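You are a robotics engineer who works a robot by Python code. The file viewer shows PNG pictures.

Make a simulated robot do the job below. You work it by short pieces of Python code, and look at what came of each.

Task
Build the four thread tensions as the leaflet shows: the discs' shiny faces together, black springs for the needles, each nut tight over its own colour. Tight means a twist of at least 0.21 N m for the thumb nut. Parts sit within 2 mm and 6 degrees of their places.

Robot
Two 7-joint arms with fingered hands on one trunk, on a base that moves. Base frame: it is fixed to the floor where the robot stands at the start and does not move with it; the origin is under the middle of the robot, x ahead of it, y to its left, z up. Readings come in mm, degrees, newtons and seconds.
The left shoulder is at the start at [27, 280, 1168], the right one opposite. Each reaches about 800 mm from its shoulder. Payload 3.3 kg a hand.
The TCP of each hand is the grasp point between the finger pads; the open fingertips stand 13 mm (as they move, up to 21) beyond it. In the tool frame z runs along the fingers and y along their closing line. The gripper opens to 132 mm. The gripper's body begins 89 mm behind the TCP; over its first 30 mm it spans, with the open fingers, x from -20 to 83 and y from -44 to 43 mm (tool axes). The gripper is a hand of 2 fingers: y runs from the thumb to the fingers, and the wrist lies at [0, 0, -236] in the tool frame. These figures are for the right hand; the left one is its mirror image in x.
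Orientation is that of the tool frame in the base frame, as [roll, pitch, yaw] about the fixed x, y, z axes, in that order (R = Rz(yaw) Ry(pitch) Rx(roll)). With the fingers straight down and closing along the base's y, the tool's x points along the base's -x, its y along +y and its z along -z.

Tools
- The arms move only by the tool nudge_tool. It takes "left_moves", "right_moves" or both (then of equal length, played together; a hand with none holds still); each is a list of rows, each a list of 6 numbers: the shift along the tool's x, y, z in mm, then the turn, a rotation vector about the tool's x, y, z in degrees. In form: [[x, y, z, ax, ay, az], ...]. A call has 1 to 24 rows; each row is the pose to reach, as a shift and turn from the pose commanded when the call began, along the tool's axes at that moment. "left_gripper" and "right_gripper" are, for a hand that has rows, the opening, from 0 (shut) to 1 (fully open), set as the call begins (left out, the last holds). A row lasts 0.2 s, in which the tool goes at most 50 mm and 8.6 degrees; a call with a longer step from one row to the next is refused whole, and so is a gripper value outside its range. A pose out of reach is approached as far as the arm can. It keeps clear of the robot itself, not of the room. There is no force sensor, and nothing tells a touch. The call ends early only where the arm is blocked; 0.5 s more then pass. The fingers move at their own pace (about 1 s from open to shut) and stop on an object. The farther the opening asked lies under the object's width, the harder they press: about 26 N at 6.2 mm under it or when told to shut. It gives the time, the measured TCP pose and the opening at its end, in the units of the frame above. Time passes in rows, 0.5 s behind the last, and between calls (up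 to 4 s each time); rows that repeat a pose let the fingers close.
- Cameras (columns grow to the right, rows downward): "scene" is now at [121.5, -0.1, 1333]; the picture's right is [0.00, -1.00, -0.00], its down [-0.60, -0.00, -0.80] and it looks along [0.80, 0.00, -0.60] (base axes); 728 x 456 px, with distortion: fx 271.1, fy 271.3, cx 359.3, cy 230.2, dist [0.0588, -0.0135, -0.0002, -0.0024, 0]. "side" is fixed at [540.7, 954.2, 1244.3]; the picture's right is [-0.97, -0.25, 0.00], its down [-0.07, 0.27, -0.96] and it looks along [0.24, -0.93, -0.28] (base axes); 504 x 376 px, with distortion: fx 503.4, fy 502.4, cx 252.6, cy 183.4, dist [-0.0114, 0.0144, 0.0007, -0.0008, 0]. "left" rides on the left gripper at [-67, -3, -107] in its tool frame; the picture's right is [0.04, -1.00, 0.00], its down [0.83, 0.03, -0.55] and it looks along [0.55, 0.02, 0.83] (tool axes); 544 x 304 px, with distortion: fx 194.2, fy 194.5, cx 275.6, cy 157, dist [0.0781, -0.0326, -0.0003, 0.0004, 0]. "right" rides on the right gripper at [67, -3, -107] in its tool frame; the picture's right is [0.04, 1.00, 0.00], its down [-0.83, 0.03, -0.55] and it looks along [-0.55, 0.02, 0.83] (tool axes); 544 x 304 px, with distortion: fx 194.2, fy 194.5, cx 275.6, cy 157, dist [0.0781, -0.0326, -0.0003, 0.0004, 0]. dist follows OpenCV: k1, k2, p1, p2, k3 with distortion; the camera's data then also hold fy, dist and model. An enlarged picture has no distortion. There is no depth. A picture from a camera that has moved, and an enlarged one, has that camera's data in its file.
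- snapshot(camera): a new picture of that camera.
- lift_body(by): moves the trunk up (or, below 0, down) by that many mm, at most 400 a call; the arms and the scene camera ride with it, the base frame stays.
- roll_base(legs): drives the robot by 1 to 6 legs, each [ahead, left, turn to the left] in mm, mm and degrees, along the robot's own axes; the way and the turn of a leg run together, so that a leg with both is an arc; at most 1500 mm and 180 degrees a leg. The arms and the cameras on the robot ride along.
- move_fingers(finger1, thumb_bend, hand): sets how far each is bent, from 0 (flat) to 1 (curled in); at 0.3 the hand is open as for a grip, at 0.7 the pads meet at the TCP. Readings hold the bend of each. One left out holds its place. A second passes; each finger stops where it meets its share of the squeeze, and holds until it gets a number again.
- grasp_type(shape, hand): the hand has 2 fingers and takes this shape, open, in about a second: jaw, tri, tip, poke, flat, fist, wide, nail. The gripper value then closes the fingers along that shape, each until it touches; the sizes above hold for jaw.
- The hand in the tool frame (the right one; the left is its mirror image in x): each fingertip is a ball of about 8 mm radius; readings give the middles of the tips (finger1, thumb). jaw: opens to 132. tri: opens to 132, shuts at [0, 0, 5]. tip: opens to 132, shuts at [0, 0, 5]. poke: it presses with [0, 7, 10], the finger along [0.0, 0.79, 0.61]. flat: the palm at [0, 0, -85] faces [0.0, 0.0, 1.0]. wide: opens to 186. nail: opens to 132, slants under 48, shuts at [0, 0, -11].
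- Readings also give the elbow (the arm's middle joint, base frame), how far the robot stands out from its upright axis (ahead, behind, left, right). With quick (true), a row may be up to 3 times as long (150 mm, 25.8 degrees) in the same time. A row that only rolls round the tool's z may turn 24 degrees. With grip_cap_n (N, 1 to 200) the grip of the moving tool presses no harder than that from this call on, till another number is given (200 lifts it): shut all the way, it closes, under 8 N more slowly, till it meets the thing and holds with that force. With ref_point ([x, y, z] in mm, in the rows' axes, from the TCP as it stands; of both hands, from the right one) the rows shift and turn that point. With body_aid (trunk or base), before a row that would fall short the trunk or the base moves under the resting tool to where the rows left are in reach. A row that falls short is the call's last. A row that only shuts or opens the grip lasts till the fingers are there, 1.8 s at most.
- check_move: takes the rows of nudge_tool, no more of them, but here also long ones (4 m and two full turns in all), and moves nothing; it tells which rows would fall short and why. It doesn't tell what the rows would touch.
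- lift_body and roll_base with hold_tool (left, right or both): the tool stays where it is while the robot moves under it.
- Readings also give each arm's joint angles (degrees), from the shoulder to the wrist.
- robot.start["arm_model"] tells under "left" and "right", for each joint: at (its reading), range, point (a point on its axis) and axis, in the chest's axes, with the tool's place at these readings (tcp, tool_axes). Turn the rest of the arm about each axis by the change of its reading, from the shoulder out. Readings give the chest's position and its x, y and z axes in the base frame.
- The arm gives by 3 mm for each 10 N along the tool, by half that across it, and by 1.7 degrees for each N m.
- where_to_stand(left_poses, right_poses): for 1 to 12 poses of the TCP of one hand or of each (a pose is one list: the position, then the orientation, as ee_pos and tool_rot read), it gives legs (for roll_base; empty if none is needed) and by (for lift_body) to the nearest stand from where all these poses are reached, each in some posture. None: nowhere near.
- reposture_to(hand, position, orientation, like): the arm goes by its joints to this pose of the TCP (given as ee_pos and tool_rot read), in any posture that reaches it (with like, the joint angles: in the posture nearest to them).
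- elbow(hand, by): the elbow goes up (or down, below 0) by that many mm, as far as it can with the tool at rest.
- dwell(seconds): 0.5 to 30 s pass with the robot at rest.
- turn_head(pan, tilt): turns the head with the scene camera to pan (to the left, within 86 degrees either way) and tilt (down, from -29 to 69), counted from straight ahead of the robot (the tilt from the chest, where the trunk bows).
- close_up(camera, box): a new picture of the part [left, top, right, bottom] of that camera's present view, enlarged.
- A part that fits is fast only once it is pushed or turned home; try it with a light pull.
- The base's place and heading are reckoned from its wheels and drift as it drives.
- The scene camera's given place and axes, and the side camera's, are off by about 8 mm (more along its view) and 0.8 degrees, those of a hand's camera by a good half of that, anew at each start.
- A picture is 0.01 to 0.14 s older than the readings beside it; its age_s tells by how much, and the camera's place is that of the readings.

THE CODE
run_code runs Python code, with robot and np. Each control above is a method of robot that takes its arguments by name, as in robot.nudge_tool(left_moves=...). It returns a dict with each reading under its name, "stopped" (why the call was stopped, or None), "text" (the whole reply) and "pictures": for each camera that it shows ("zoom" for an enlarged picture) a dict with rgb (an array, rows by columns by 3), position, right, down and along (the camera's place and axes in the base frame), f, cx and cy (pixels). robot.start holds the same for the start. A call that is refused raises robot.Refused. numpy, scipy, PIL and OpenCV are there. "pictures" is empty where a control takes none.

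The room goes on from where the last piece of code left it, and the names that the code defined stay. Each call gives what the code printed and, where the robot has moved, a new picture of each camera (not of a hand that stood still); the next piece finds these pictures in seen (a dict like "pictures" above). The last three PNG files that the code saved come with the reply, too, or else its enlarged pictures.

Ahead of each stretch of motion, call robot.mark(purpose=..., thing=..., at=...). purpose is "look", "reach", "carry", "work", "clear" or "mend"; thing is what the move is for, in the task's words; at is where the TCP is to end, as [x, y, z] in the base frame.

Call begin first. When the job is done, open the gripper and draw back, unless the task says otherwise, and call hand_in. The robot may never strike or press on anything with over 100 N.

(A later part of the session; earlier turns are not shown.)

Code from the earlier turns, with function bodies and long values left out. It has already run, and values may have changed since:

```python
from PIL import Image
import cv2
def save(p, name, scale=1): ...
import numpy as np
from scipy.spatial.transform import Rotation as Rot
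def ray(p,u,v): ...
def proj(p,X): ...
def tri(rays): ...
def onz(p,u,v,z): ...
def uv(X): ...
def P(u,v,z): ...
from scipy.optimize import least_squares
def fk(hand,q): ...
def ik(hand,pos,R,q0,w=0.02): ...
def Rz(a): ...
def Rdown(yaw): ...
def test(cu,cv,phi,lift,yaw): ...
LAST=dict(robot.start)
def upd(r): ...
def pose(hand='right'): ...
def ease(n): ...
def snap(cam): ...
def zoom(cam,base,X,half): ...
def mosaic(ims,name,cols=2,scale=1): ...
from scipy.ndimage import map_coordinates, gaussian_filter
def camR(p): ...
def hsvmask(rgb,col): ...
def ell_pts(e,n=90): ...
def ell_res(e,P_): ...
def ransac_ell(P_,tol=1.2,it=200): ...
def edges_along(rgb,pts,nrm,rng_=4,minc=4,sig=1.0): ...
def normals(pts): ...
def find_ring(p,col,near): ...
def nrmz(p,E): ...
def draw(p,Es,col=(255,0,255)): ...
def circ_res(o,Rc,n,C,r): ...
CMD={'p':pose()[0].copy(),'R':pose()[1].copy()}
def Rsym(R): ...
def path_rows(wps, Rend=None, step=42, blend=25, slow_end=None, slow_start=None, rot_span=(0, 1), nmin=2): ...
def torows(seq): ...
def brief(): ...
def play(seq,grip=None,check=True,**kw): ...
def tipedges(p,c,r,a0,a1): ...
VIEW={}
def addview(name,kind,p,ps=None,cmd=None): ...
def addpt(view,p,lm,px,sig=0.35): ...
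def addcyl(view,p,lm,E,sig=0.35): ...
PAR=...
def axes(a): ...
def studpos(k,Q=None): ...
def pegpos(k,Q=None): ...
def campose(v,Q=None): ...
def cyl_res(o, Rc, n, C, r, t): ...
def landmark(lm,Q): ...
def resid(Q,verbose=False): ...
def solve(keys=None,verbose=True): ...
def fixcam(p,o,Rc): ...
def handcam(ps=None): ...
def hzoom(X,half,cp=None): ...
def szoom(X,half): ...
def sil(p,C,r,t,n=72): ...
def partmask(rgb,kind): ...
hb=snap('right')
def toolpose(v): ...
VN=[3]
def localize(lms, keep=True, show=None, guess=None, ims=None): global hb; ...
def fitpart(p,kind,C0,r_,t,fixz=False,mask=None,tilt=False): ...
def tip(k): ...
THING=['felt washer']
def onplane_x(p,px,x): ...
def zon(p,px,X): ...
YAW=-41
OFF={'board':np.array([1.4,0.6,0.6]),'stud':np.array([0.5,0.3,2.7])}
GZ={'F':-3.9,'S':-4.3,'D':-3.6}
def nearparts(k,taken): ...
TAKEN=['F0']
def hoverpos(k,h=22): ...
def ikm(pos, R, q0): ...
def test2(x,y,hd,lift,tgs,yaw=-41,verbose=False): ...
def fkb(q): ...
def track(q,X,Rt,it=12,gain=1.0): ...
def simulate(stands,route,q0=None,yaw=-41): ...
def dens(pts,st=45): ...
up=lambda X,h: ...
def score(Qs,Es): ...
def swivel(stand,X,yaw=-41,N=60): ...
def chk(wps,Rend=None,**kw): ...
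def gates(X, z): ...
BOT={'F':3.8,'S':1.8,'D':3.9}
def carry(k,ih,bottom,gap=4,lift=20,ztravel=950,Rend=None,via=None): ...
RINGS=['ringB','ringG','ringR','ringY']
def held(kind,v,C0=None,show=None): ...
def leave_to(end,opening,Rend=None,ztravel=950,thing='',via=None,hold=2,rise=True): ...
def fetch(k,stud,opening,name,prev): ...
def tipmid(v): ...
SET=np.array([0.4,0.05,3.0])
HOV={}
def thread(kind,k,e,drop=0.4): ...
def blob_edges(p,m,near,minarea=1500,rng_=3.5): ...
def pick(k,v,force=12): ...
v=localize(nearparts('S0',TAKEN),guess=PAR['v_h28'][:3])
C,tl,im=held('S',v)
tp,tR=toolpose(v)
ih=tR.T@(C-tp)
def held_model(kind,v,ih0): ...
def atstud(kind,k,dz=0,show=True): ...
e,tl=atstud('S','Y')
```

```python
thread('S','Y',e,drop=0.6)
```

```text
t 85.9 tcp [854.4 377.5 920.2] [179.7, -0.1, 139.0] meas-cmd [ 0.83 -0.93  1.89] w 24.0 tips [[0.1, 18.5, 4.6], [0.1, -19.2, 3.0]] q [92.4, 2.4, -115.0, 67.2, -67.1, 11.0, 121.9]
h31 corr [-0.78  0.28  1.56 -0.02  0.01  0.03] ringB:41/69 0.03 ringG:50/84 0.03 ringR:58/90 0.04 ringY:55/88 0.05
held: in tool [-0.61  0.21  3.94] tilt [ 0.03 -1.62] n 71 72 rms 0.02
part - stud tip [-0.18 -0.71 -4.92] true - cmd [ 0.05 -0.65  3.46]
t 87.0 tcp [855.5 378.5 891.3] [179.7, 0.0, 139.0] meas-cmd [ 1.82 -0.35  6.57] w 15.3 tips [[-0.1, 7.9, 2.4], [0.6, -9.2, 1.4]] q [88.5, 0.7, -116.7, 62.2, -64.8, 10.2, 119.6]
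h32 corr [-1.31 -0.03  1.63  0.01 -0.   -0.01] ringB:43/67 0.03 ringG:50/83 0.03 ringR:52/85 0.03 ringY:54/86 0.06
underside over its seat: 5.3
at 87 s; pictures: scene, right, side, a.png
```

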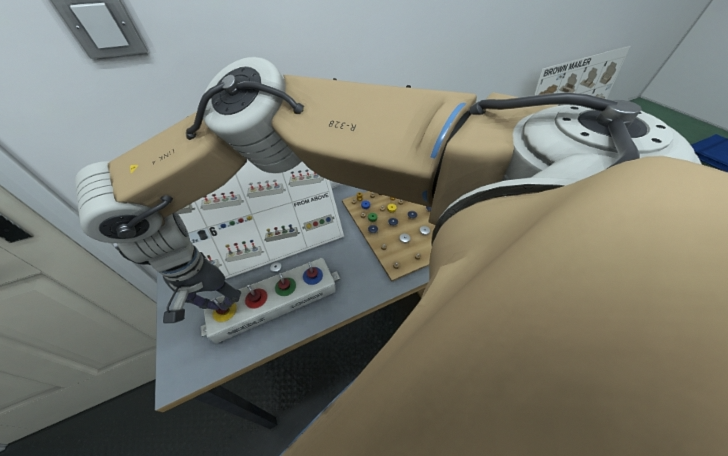

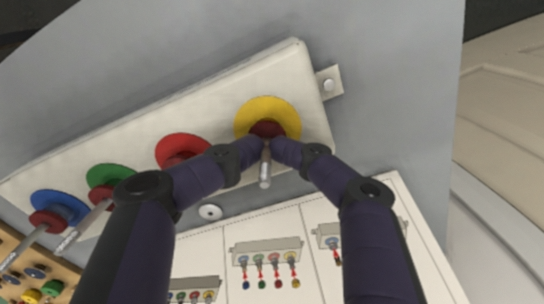

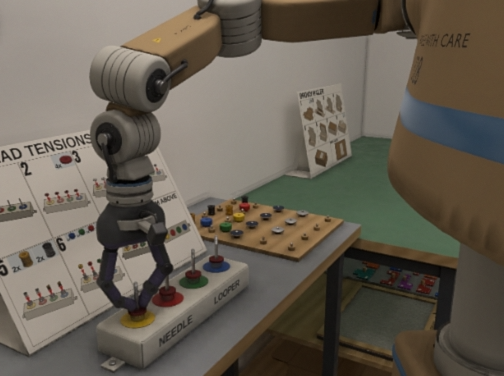

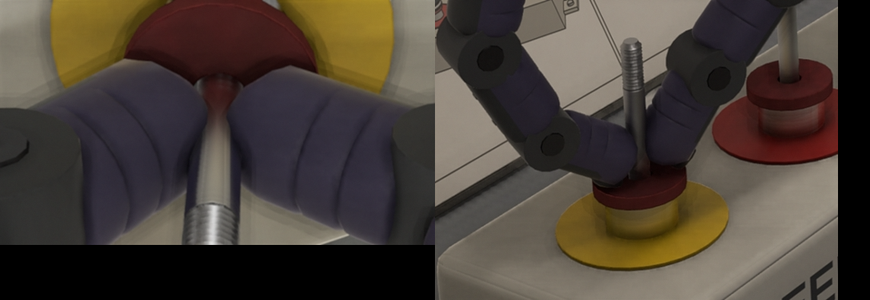

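```python
robot.mark(purpose='mend',thing='lower disc that sprang off the stud',at=[float(x) for x in np.r_[CMD['p'][:2],950]])
play([(CMD['p']+[0,0,6],CMD['R'])]+[(CMD['p']+[0,0,z],CMD['R']) for z in (10,20,36,52,62,66)],grip=40/132)
v=localize(RINGS); sb=snap('scene'); db=snap('side')
d0=sb['position']-VIEW['sc0']['o']; scp=(sb['position']+PAR['v_sc0'][:3],Rot.from_rotvec(np.radians(PAR['v_sc0'][3:])).as_matrix()@camR(sb))
X=onz(fixcam(sb,*scp),276,267,819); print(X,uv(X))
zc=fixcam(zoom('scene',fixcam(sb,*scp),X,60),*scp)
mosaic([hzoom(X,45,campose(v)),szoom(X,55),zc],'a.png')
```

```text
t 89.1 tcp [854.  378.9 952.9] [179.7, -0.1, 139.0] meas-cmd [0.32 0.05 2.17] w 41.1 tips [[0.5, 27.8, 4.9], [0.5, -28.2, 5.2]] q [96.8, 3.3, -113.8, 70.4, -69.3, 13.5, 123.6]
h33 corr [-0.85 -0.44  0.24  0.03 -0.01  0.  ] ringB:47/76 0.03 ringG:47/81 0.03 ringR:56/83 0.04 ringY:50/80 0.04
[913.18 233.62 819.  ] [462.01 821.6  819.  ]
at 89 s; pictures: scene, right, side, a.png
```

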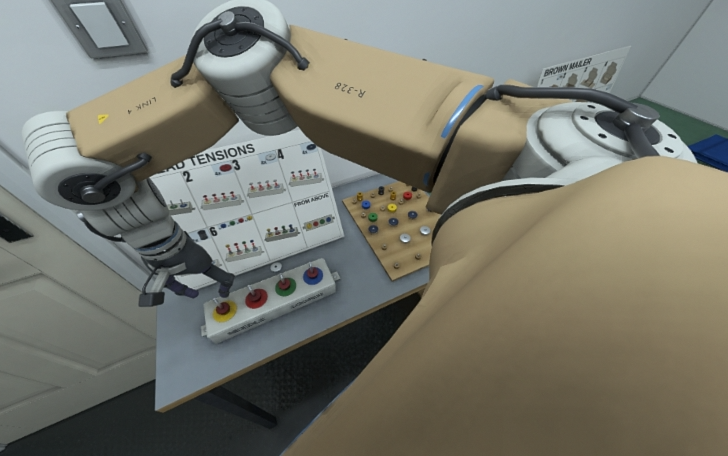

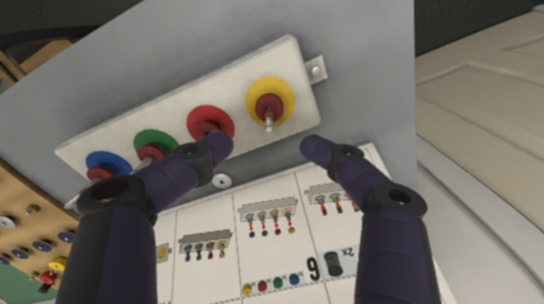

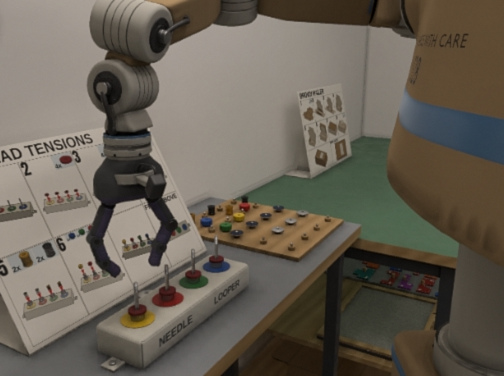

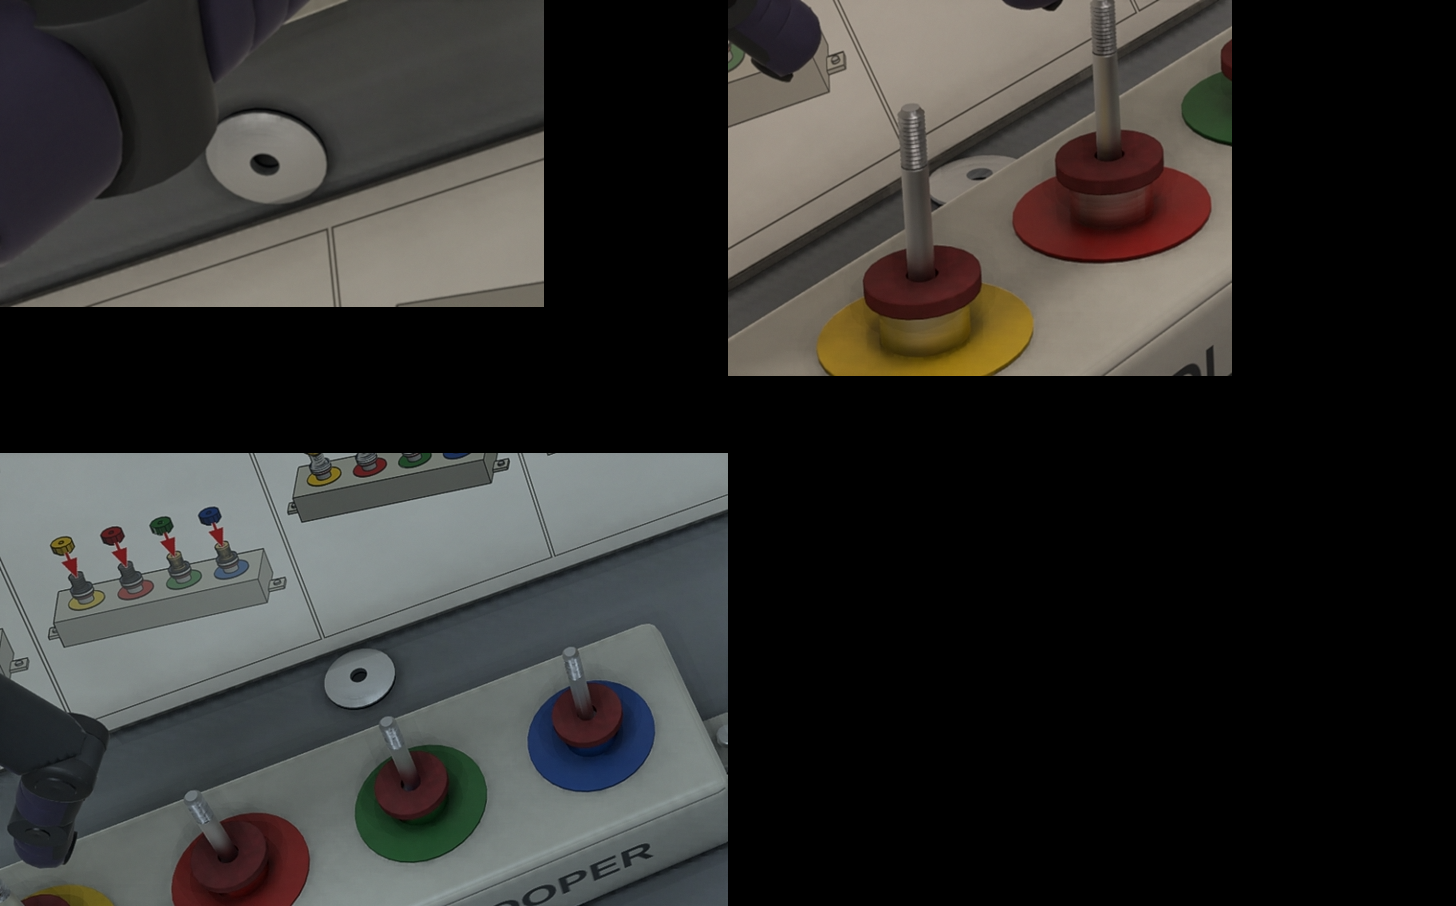

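```python
zh=hzoom(X,45,campose(v)); zs_=szoom(X,55)
uB,vB=axes(PAR['blk'][3]); G0=studpos('G')
def loc(X): return np.array([(X-G0)@uB,(X-G0)@vB,X[2]])
Xd,err=tri([ray(zh,264.5,161),ray(zs_,252,174)]); print('disc top',Xd,err,loc(Xd)); print(tri([ray(zh,264.5,161),ray(zc,359,222)]))
Lf,err=tri([ray(zh,328,228),ray(zc,322,185)]); print('leaflet frame point',loc(Lf),err)
zt=Xd[2]-4
for px in [(200,300),(400,178),(543,125)]: print('leaflet edge',loc(onz(zh,*px,zt+2)))
for px in [(150,242),(450,120)]: print('leaflet edge sc',loc(onz(zc,*px,zt+2)))
for px in [(250,187),(640,171),(100,355)]: print('block back top',loc(onz(zc,*px,865)))
sdp=fixcam(db,*campose('sd0')); scf=fixcam(sb,*scp)
print('leaflet top right',loc(tri([ray(sdp,147,121),ray(scf,314,126)])[0]))
print('leaflet bottom right',loc(tri([ray(sdp,206,251),ray(scf,343,236)])[0]))
hp=szoom(toolpose(v)[0]+[0,0,70],110); Image.fromarray(hp['rgb']).resize((1008,752),Image.LANCZOS).save('a.png')
tp,tR=toolpose(v)
print(proj(hp,[tp+tR@np.array(a) for a in [(0,0,0),(60.6,2.8,-97.2),(83,0,-89),(0,0,-89)]])*2)
```

```text
disc top [911.33 235.6  825.15] [0.005732547584106302, 0.005732547584307389] [  9.99  93.89 825.15]
(array([912.47, 233.59, 822.72]), [0.03761952858984515, 0.037619528589855136])
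leaflet frame point [ 17.27 113.8  831.85] [0.2014203645001317, 0.20142036450022044]
leaflet edge [-32.64 130.08 823.15]
leaflet edge [ 36.24 113.15 823.15]
leaflet edge [ 75.47 111.84 823.15]
leaflet edge sc [ 88.83 122.91 823.15]
leaflet edge sc [-40.9  129.88 823.15]
block back top [ 41.07  99.31 865.  ]
block back top [-100.57   40.12  865.  ]
block back top [106.79  49.02 865.  ]
leaflet top right [-190.66  254.16 1085.04]
leaflet bottom right [-190.58  111.3   824.23]
[[522.68 654.51]
 [596.76 331.55]
 [656.13 395.42]
 [501.09 294.86]]
at 89 s; pictures: a.png
```

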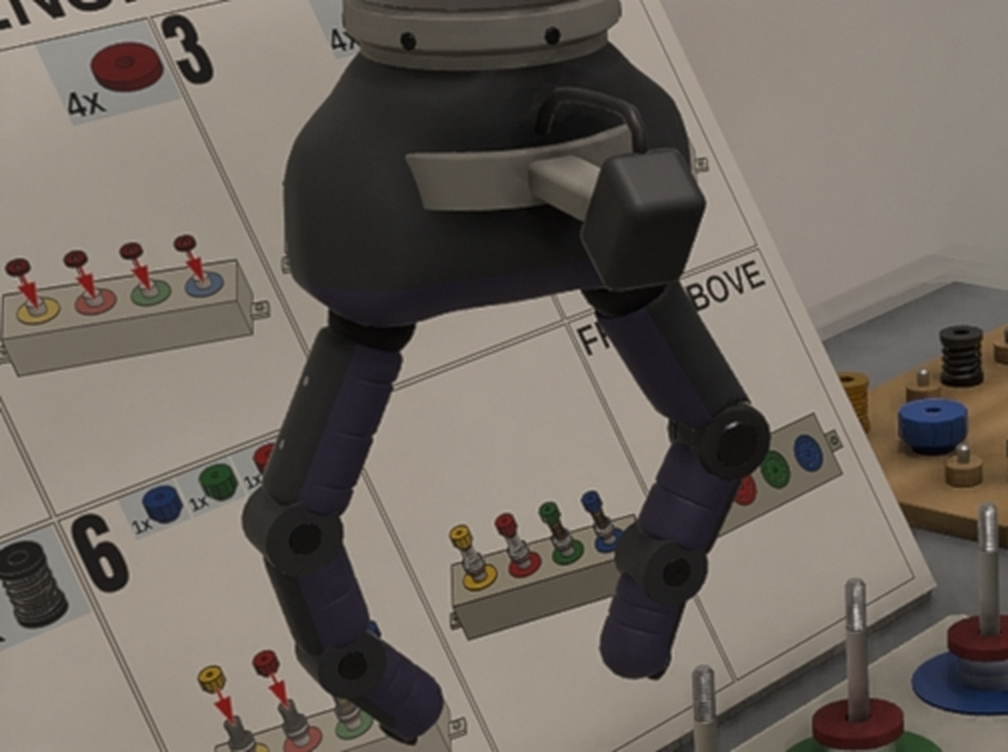

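```python
Xd=np.array([911.8,234.8,824.0]); YU=PAR['blk'][3]
for z in (860,835,822):
    print(z,chk([Xd*[1,1,0]+[-8,40,948],np.r_[Xd[:2],z+30],np.r_[Xd[:2],z]],Rdown(YU)))
for lift in (130,100,80):
    Qs,Es,Ps=simulate([[395.5,381.8,14.4,lift]],[np.r_[Xd[:2],900],np.r_[Xd[:2],860],np.r_[Xd[:2],822]],yaw=YU); print(lift,np.round(Qs[-1,0]),Es[-1])
```

```text
860 (7, 'every row is in reach')
835 (8, 'every row is in reach')
822 (8, 'every row is in reach')
130 [  73.   17. -108.   49.  -63.    3.   65.] [0.]
100 [  79.   20. -112.   57.  -64.    6.   71.] [0.]
80 [  83.   21. -114.   62.  -64.    7.   74.] [0.]
at 89 s; pictures: scene, side
```

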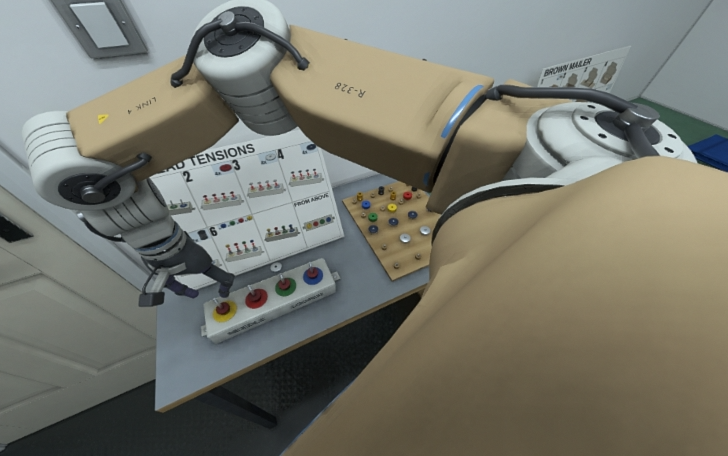

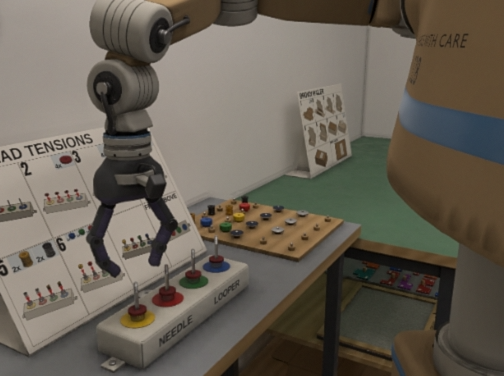

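```python
end=np.r_[Xd[:2],858]-SET
robot.mark(purpose='mend',thing='lower disc lying behind the block',at=[float(x) for x in end])
r=upd(robot.grasp_type(shape='nail',hand='right')); brief()
play(path_rows([np.r_[Xd[:2]-vB[:2]*8+uB[:2]*10,945],np.r_[end[:2],890],end],Rdown(YU),blend=[45,20],rot_span=(0,0.6),slow_end=(7,0)),grip=40/132)
v=localize(RINGS,show='b.png'); tp,tR=toolpose(v); print(tp,loc(tp))
mosaic([hzoom(Xd,45,campose(v)),szoom(tp,55)],'a.png')
```

```text
t 90.0 tcp [853.9 378.8 952.6] [179.7, -0.1, 139.0] meas-cmd [ 0.22 -0.05  1.87] w 124.1 tips [[0.1, 73.0, 4.6], [-0.2, -74.0, 4.8]] q [96.7, 3.2, -113.8, 70.4, -69.4, 13.5, 123.5]
t 92.9 tcp [911.9 234.7 857.1] [179.5, -0.1, 163.9] meas-cmd [ 0.5  -0.05  2.1 ] w 39.7 tips [[-0.7, 28.2, -10.8], [0.0, -28.0, -11.3]] q [87.6, 19.3, -125.3, 64.1, -55.2, 12.6, 79.9]
Traceback (most recent call last):
  File "code48", line 6, in <module>
    v=localize(RINGS,show='b.png'); tp,tR=toolpose(v); print(tp,loc(tp))
  File "code19", line 28, in localize
    for fs in (3,1,0.4): x=least_squares(f,x,loss='cauchy',f_scale=fs).x
                           ~~~~~~~~~~~~~^^^^^^^^^^^^^^^^^^^^^^^^^^^^^^
  File "code19", line 26, in f
    return np.r_[np.concatenate(rs)/0.3,x/np.r_[[2.]*3,[0.1]*3]]
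                 ~~~~~~~~~~~~~~^^^^
ValueError: need at least one array to concatenate
at 93 s; pictures: scene, right, side, 453_zoom.png
```

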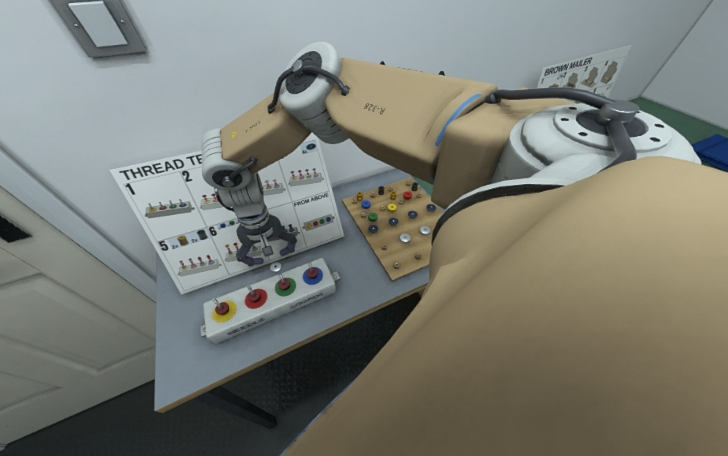

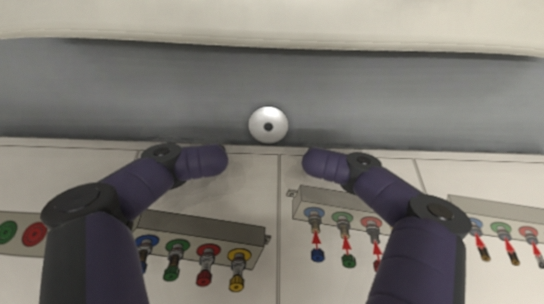

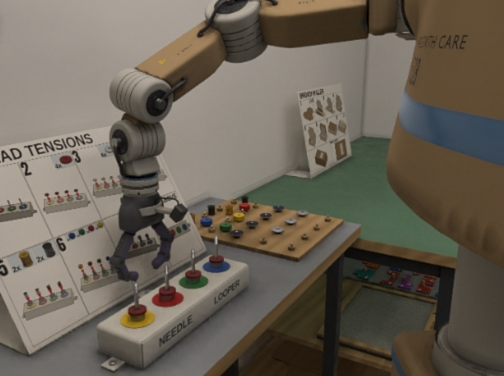

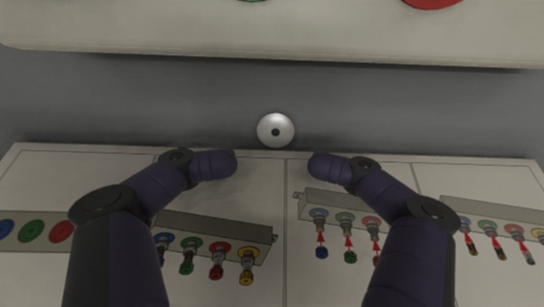

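```python
def plainview():
    global hb
    hb=snap('right'); name='h%d'%VN[0]; VN[0]+=1; addview(name,'hand',hb,pose(),CMD['p'].copy()); PAR['v_'+name]=np.zeros(6); return name
def fitdisc(v,C0,r_=None):
    r_=PAR['disc'][0]; p=hzoom(C0,24,campose(v)); hs=cv2.cvtColor(cv2.GaussianBlur(p['rgb'],(5,5),0),cv2.COLOR_RGB2GRAY)
    c=proj(p,C0)[0]; g=np.zeros(hs.shape,np.uint8); cv2.fillPoly(g,[sil(p,C0,r_+3,0.01).astype(np.int32)],1)
    th,_=cv2.threshold(hs[g>0],0,255,cv2.THRESH_OTSU); x,E,fr,sd_=fitpart(p,'S',C0,r_,0.01,mask=(hs>th)&(g>0)); print('disc rim centre',x[:3],fr,sd_)
    return x[:3],draw(p,[E])
v=plainview(); C,im=fitdisc(v,Xd-[0,0,2]); tp,tR=toolpose(v); print(tR.T@(C-tp))
zz=szoom(tp+[0,0,15],40)
mosaic([im,draw(zz,[proj(zz,[tp+tR@np.array(t) for t in LAST['right_fingertips']]+[tp+tR@(np.array(t)+[0,0,10]) for t in LAST['right_fingertips']])])],'a.png',scale=1.3)
```

```text
disc rim centre [912.34 235.12 822.92] 1.0 0.02539806499883127
[-0.37  0.23 34.18]
at 93 s; pictures: a.png
```

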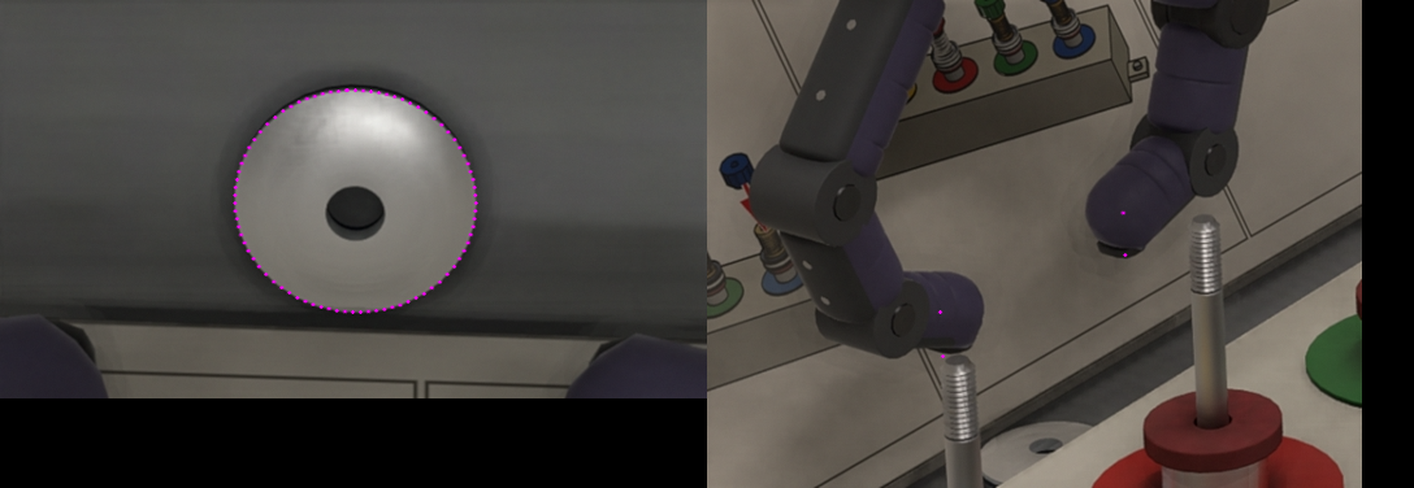

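```python
d=tR@np.array([-0.1,0.2,39.2])
robot.mark(purpose='mend',thing='lower disc lying behind the block',at=[float(x) for x in CMD['p']+d])
play([(CMD['p']+d*s,CMD['R']) for s in (0.2,0.45,0.68,0.85,0.95,1)])
v=plainview(); C,im=fitdisc(v,C); tp,tR=toolpose(v); print(tR.T@(C-tp))
mosaic([im,szoom(tp+[0,0,35],60)],'a.png')
```

```text
t 94.4 tcp [912.4 234.8 819.6] [179.8, -0.3, 164.0] meas-cmd [ 0.82 -0.46  3.8 ] w 39.8 tips [[-0.7, 28.2, -10.8], [0.0, -28.0, -11.3]] q [80.3, 16.2, -123.5, 54.1, -53.9, 12.0, 75.1]
disc rim centre [911.87 232.93 823.82] 1.0 0.02397194865822
[ 0.02 -1.93 -4.22]
at 94 s; pictures: scene, right, side, a.png
```

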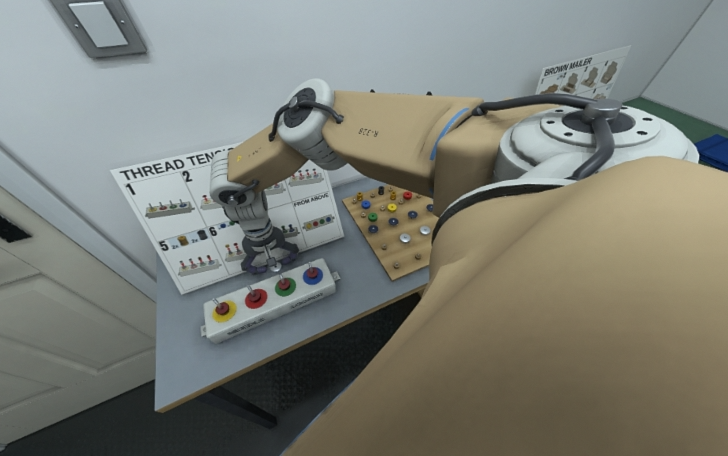

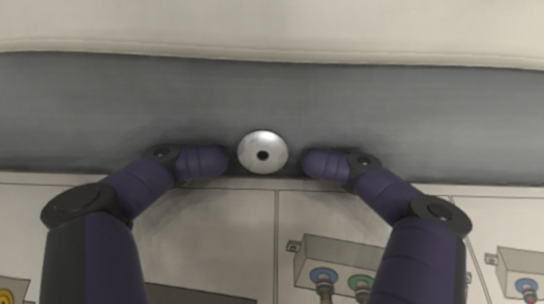

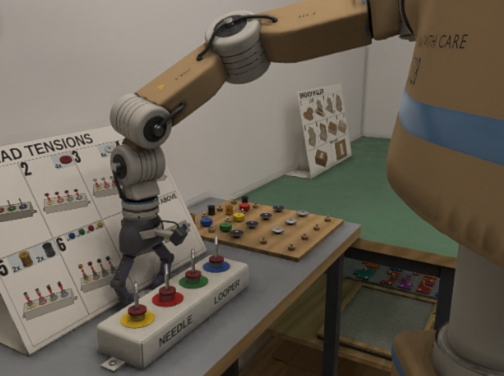

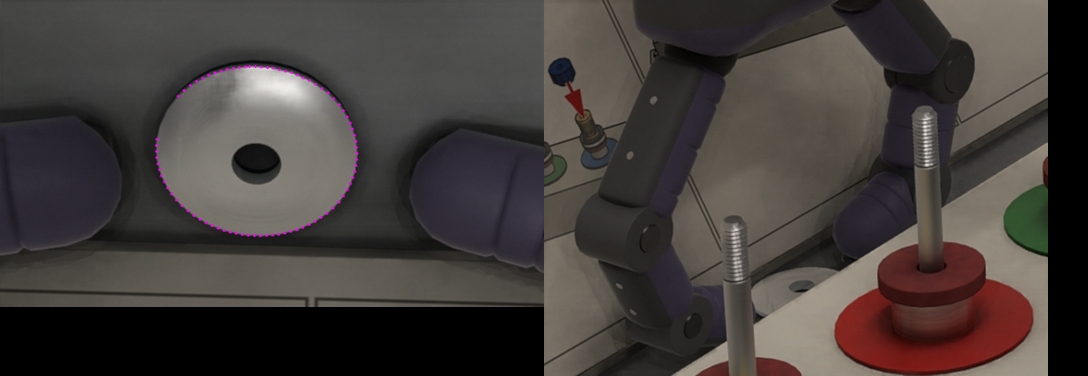

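```python
play([(CMD['p'],CMD['R'])],grip=0,grip_cap_n=5)
v=plainview(); tp,tR=toolpose(v); C,im=fitdisc(v,tp+tR@np.array([0,0,-4.5])); print(tR.T@(C-tp))
mosaic([im,szoom(C+[0,0,5],28)],'a.png')
```

```text
t 95.9 tcp [912.7 234.9 817.1] [179.6, -0.1, 163.9] meas-cmd [ 1.12 -0.36  1.3 ] w 22.5 tips [[0.3, 18.2, -10.7], [0.2, -22.1, -12.0]] q [80.4, 16.3, -123.5, 54.3, -53.9, 12.0, 75.1]
disc rim centre [912.24 232.98 821.52] 0.7297297297297297 0.03184580728967555
[-0.08 -1.94 -4.43]
at 96 s; pictures: scene, right, side, a.png
```

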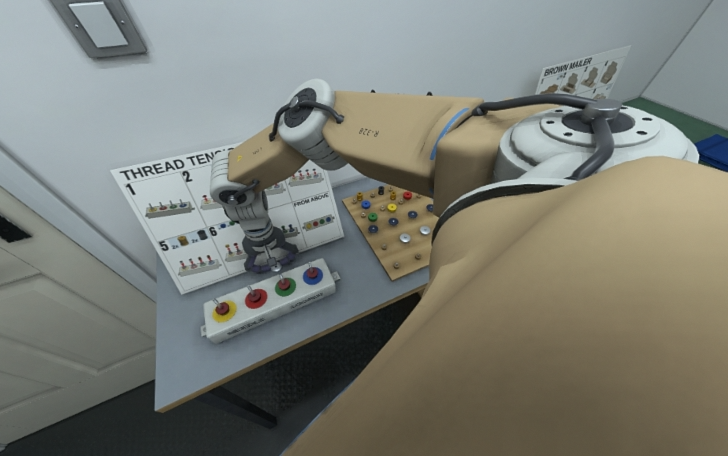

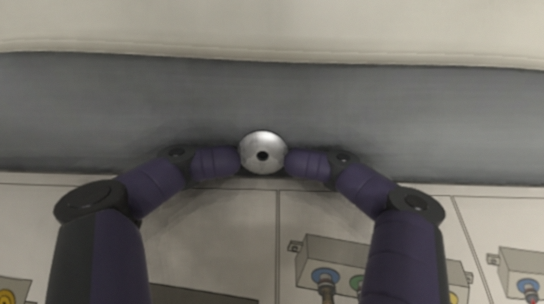

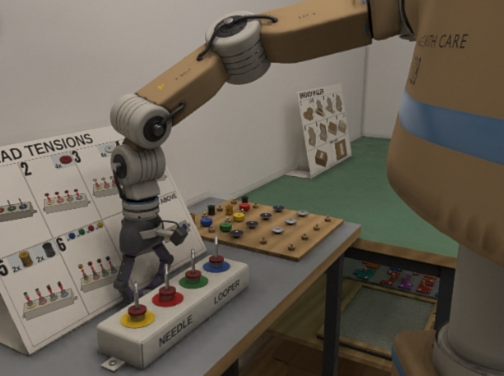

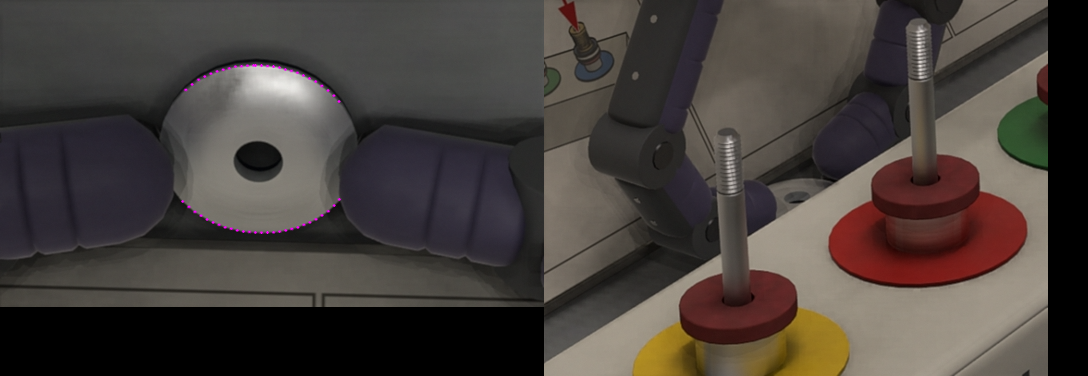

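```python
robot.mark(purpose='mend',thing='lower disc lying behind the block',at=[float(x) for x in CMD['p']+[0,0,28]])
play([(CMD['p']+[0,0,z],CMD['R']) for z in (4,12,20,28)])
v=plainview(); tp,tR=toolpose(v); C,tl,im=held_model('S',v,np.array([-0.1,-1.9,-4.4]))
mosaic([im,szoom(C+[0,0,5],28)],'a.png')
```

```text
t 97.1 tcp [913.7 234.7 846. ] [179.6, -0.1, 163.9] meas-cmd [ 2.12 -0.56  2.2 ] w 21.9 tips [[0.3, 18.2, -10.7], [0.3, -21.1, -10.9]] q [84.3, 19.0, -121.5, 60.3, -57.1, 10.7, 76.5]
held: in tool [ 0.44 -1.64 -4.36] tilt [-1.15  1.01] n 62 72 rms 0.05
at 97 s; pictures: scene, right, side, a.png
```

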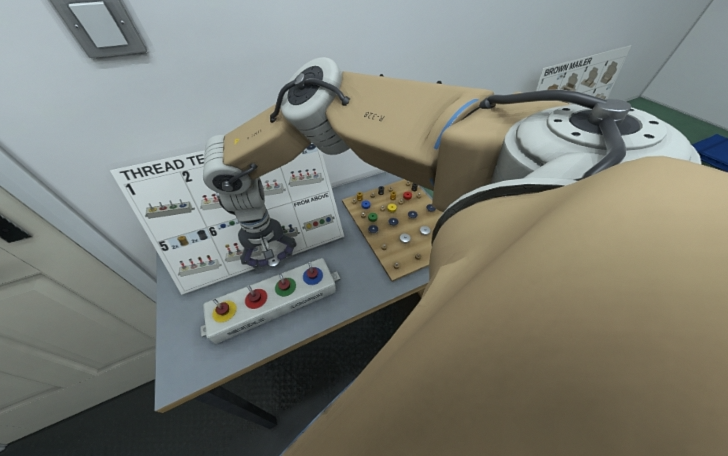

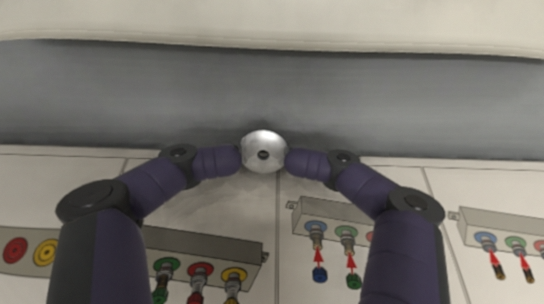

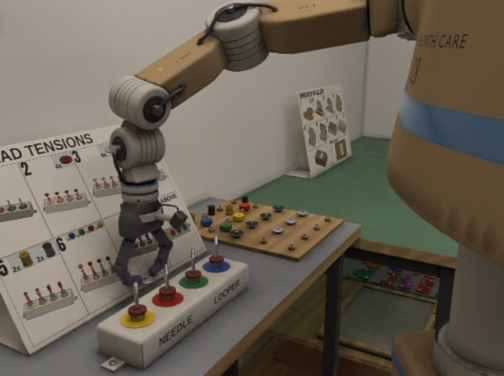

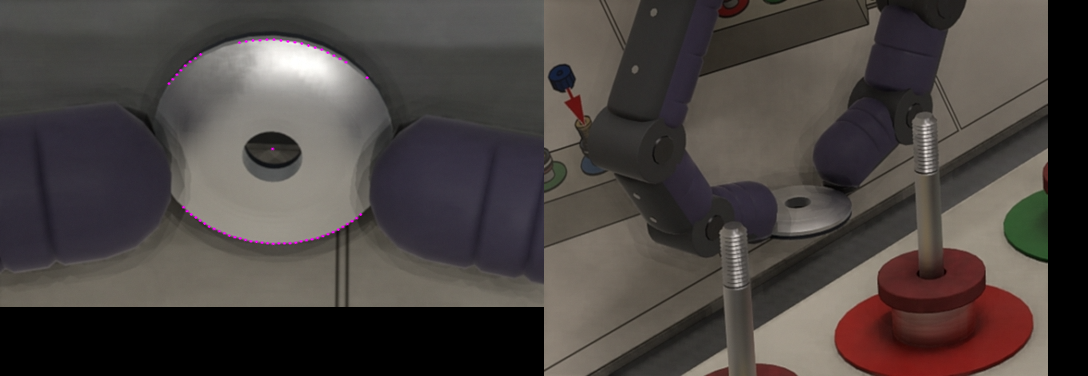

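```python
ih=np.array([0.44,-1.64,-4.36]); HOV['ih']=ih; R=Rdown(YAW)
end=tip('G')+[0,0,4]-R@np.array([ih[0],ih[1],ih[2]+2.0])-SET
robot.mark(purpose='carry',thing=THING[0],at=[float(x) for x in end])
a=CMD['p']-vB*12; a[2]=936
play(path_rows([a,np.r_[end[:2],936],end],R,blend=[30,10],step=20,slow_start=(7,10),slow_end=(5,0),rot_span=(0.35,0.9)))
e,tl=atstud('S','G')
```

```text
t 99.7 tcp [820.2 252.8 921.5] [179.9, 0.0, 139.1] meas-cmd [0.88 0.14 0.12] w 21.3 tips [[0.0, 17.0, -11.6], [0.3, -21.1, -10.9]] q [93.8, 29.1, -112.4, 100.6, -68.9, -1.1, 125.9]
h39 corr [-0.06 -0.45  2.    0.07 -0.04 -0.08] ringB:53/88 0.04 ringG:53/83 0.04 ringR:76/86 0.04 ringY:54/87 0.07
held: in tool [-0.39 -1.55 -2.85] tilt [-1.04 -0.11] n 68 72 rms 0.03
part - stud tip [ 1.11 -0.84  3.6 ] true - cmd [ 0.82 -0.31  2.12]
at 100 s; pictures: scene, right, side, a.png
```

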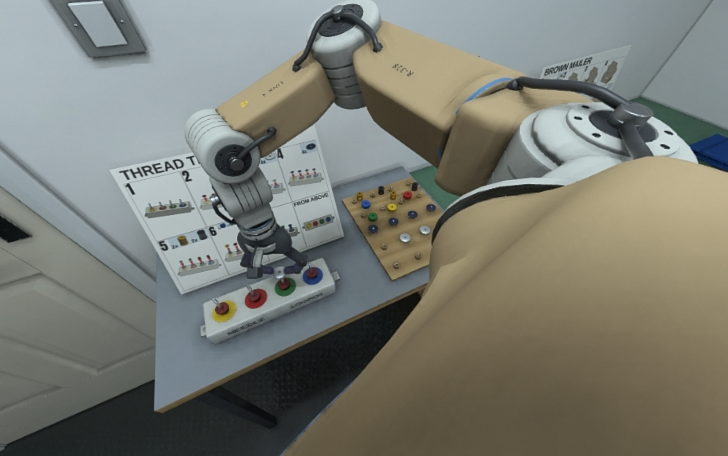

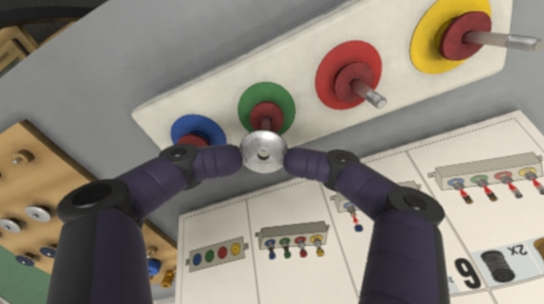

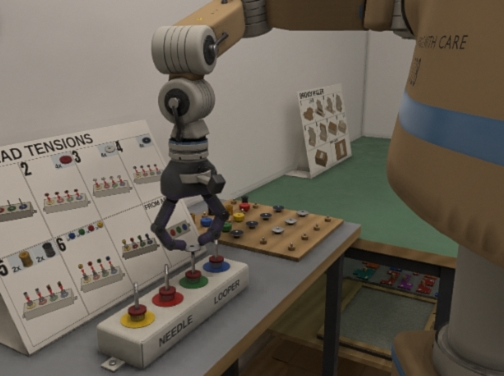

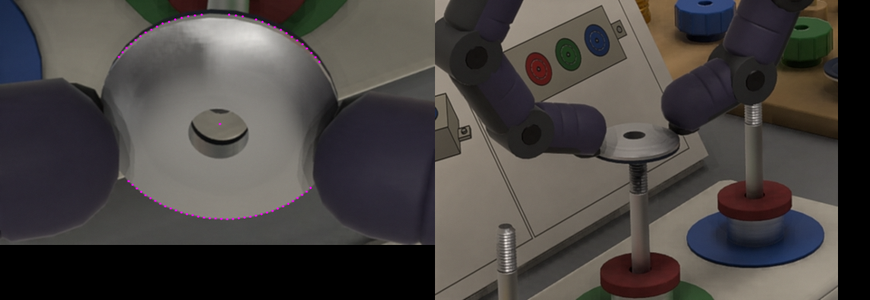

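```python
def circ_fit(p,C,r_,rng=0.9,ang=None,minc=3,sign=0):
    # edge points of a level circle near its predicted outline, and the shift that fits them (at the same height)
    im=gaussian_filter(p['rgb'].astype(float),(0.8,0.8,0)); an=np.radians(np.arange(0,360,6) if ang is None else ang)
    c=np.stack([np.cos(an),np.sin(an),0*an],1); q=proj(p,C+r_*c); t=proj(p,C+r_*c+0.01*np.cross([0,0,1],c))-q; n=np.stack([t[:,1],-t[:,0]],1); n/=np.linalg.norm(n,axis=1)[:,None]
    pxmm=p['f']/np.linalg.norm(C-p['position']); E,ok=edges_along(p['rgb'],q,n,rng*pxmm,minc,0.8); E=E[ok]; nn=nrmz(p,E)
    f=lambda x:cyl_res(p['position'],camR(p),nn,np.r_[x,C[2]],r_,0.01); x=C[:2]
    for fs in (0.5,0.15): x=least_squares(f,x,loss='cauchy',f_scale=fs).x
    m=np.abs(f(x))<0.25; return np.r_[x,C[2]],E[m]
def two_view(C,r_,v,rs=None,Cs=None):
    ph=hzoom(C,20,campose(v)); ps_=szoom(C,20)
    Ch,Eh=circ_fit(ph,C,r_); Cs_,Es=circ_fit(ps_,C,r_)
    rays=[(p['position'],(X-p['position'])/np.linalg.norm(X-p['position'])) for p,X in ((ph,Ch),(ps_,Cs_))]
    X,err=tri(rays); return X,err[0]*2,[draw(ph,[Eh]),draw(ps_,[Es,proj(ps_,[tip(k)-[0,0,z] for k in 'BGRY' for z in (0,15,25)])])]
C=tip('G')+e+[0,0,1.9]
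X,err,ims=two_view(C,3.55,HOV['v']); print(X-tip('G'),err); mosaic(ims,'a.png',scale=1.3)
```

```text
[ 1.54 -1.42  4.78] 0.09998653799489679
at 100 s; pictures: a.png
```

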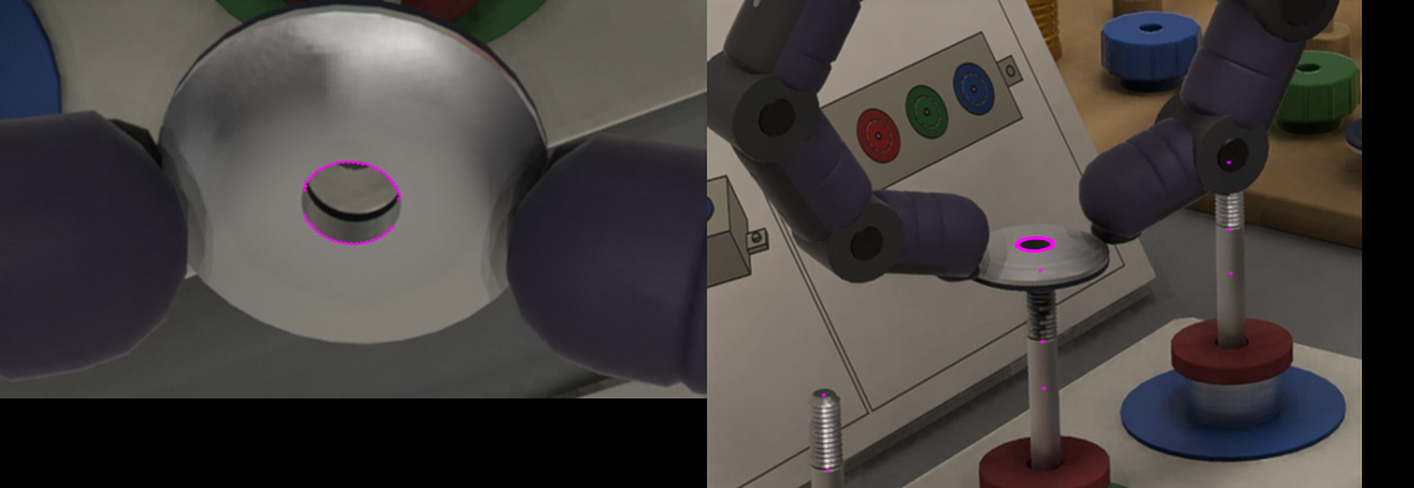

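```python
a=CMD['p']+[-1.25,1.1,0]
robot.mark(purpose='carry',thing=THING[0],at=[float(x) for x in a-[0,0,38]])
play([(a-[0,0,z],CMD['R']) for z in (-0.3,0,1.5,4,7,9)])
v=localize(RINGS); tp,tR=toolpose(v); C,tl,im=held_model('S',v,np.array([-0.9,-1.55,-2.1])); print(C-tip('G'),tp-CMD['p'])
mosaic([im,szoom(tip('G')-[0,0,5],20)],'a.png',scale=1.2)
```

```text
t 101.3 tcp [818.6 253.7 915.9] [179.8, 0.1, 139.2] meas-cmd [ 0.53 -0.06  3.52] w 21.3 tips [[0.0, 17.0, -11.6], [0.3, -21.1, -10.9]] q [92.6, 28.6, -112.6, 99.8, -68.2, -2.0, 125.5]
h40 corr [ 0.12  0.44 -0.7   0.03 -0.02 -0.06] ringB:47/81 0.03 ringG:50/75 0.04 ringR:77/89 0.04 ringY:55/89 0.07
held: in tool [-0.63 -1.55 -2.5 ] tilt [-1.27 -0.95] n 68 71 rms 0.02
[-0.14  0.79 -5.05] [0.65 0.39 2.82]
at 101 s; pictures: scene, right, side, a.png
```

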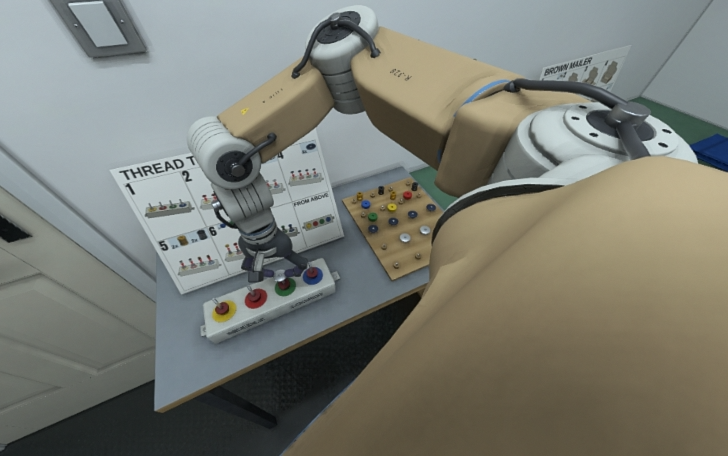

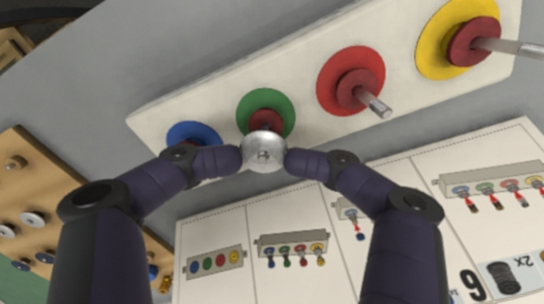

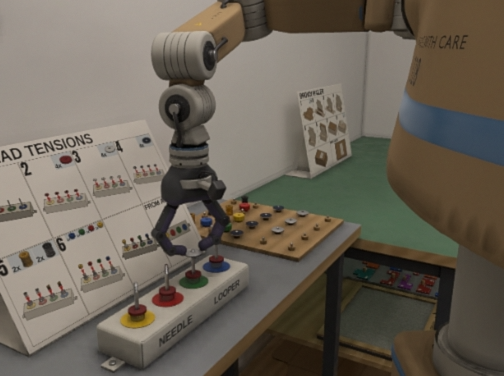

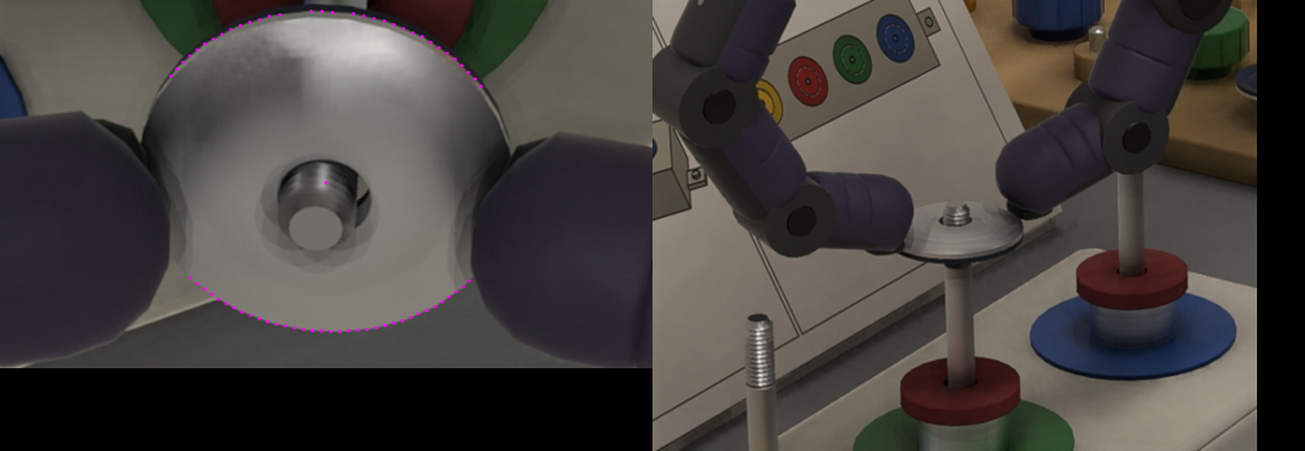

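```python
a=CMD['p']+[0.05,-0.55,0]
play([(a-[0,0,z],CMD['R']) for z in (0.5,2.5,5.5,8.5,11.5,14)])
v=localize(RINGS); tp,tR=toolpose(v); C,tl,im=held_model('S',v,np.array([-0.6,-1.55,-2.5])); print(C-tip('G'),tp-CMD['p'])
mosaic([im,szoom(tip('G')-[0,0,20],20)],'a.png',scale=1.0)
```

```text
t 102.7 tcp [819.3 253.5 899.8] [179.8, 0.1, 139.2] meas-cmd [1.18 0.29 1.42] w 21.3 tips [[0.0, 17.0, -11.6], [0.3, -21.1, -10.9]] q [90.7, 28.2, -113.1, 98.3, -66.9, -3.3, 124.5]
h41 corr [-0.87  0.12  1.41  0.02 -0.01 -0.07] ringB:46/83 0.03 ringG:53/82 0.04 ringR:75/86 0.04 ringY:45/77 0.07
held: in tool [-0.52 -1.55 -2.64] tilt [-1.31 -0.61] n 62 71 rms 0.04
[ -0.51   0.35 -18.89] [0.31 0.41 2.83]
at 103 s; pictures: scene, right, side, a.png
```

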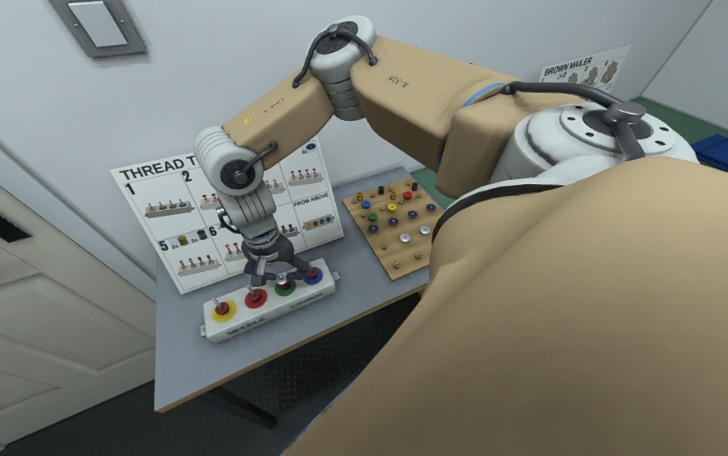

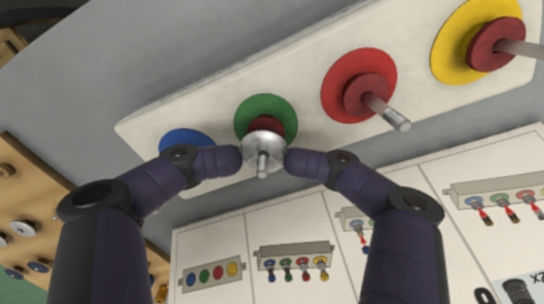

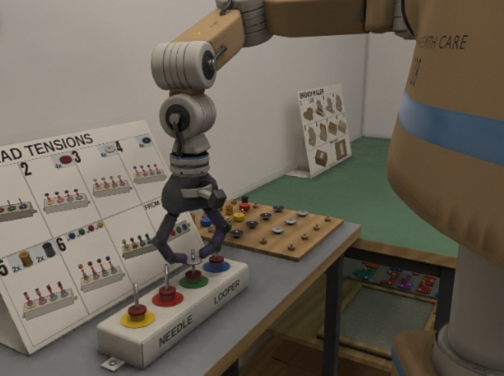

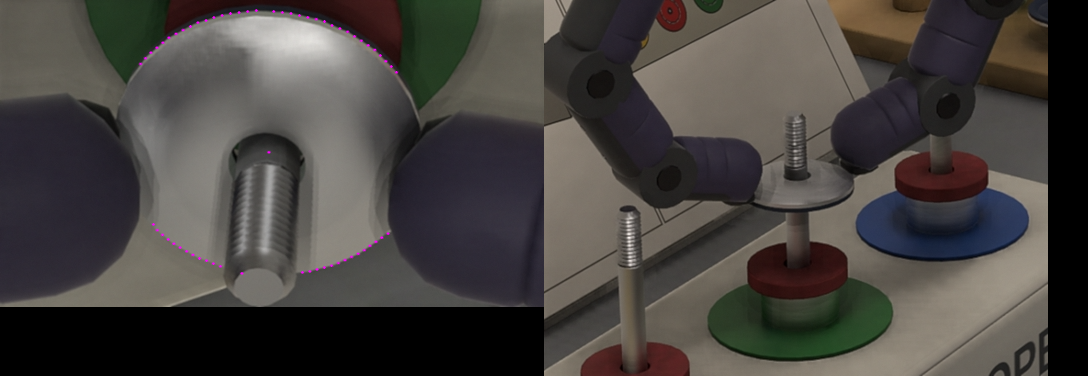

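```python
a=CMD['p']+[0.3,-0.25,0]
play([(a-[0,0,z],CMD['R']) for z in (3,8,13,16.5,18.5,19.3)])
mosaic([szoom(tip('G')-[0,0,35],22)],'b.png',cols=1)
robot.mark(purpose='clear',thing=THING[0],at=[float(x) for x in np.r_[CMD['p'][:2],952]])
play([(CMD['p'].copy(),CMD['R'])]*2+path_rows([np.r_[CMD['p'][:2],954]],slow_start=(8,3)),grip=40/132)
mosaic([szoom(tip('G')-[0,0,30],26)],'a.png',cols=1)
```

```text
t 104.1 tcp [820.1 253.4 881.5] [179.8, 0.1, 139.2] meas-cmd [1.68 0.44 2.42] w 21.3 tips [[0.0, 17.0, -11.6], [0.3, -21.1, -10.9]] q [88.0, 27.6, -113.9, 95.8, -65.0, -4.9, 122.7]
t 106.6 tcp [818.9 253.5 955.6] [179.8, 0.2, 139.2] meas-cmd [0.48 0.54 1.6 ] w 38.3 tips [[0.1, 27.8, -11.1], [-0.3, -28.9, -11.2]] q [98.9, 29.6, -112.0, 104.2, -70.7, 2.5, 128.7]
at 107 s; pictures: scene, right, side, b.png, a.png
```

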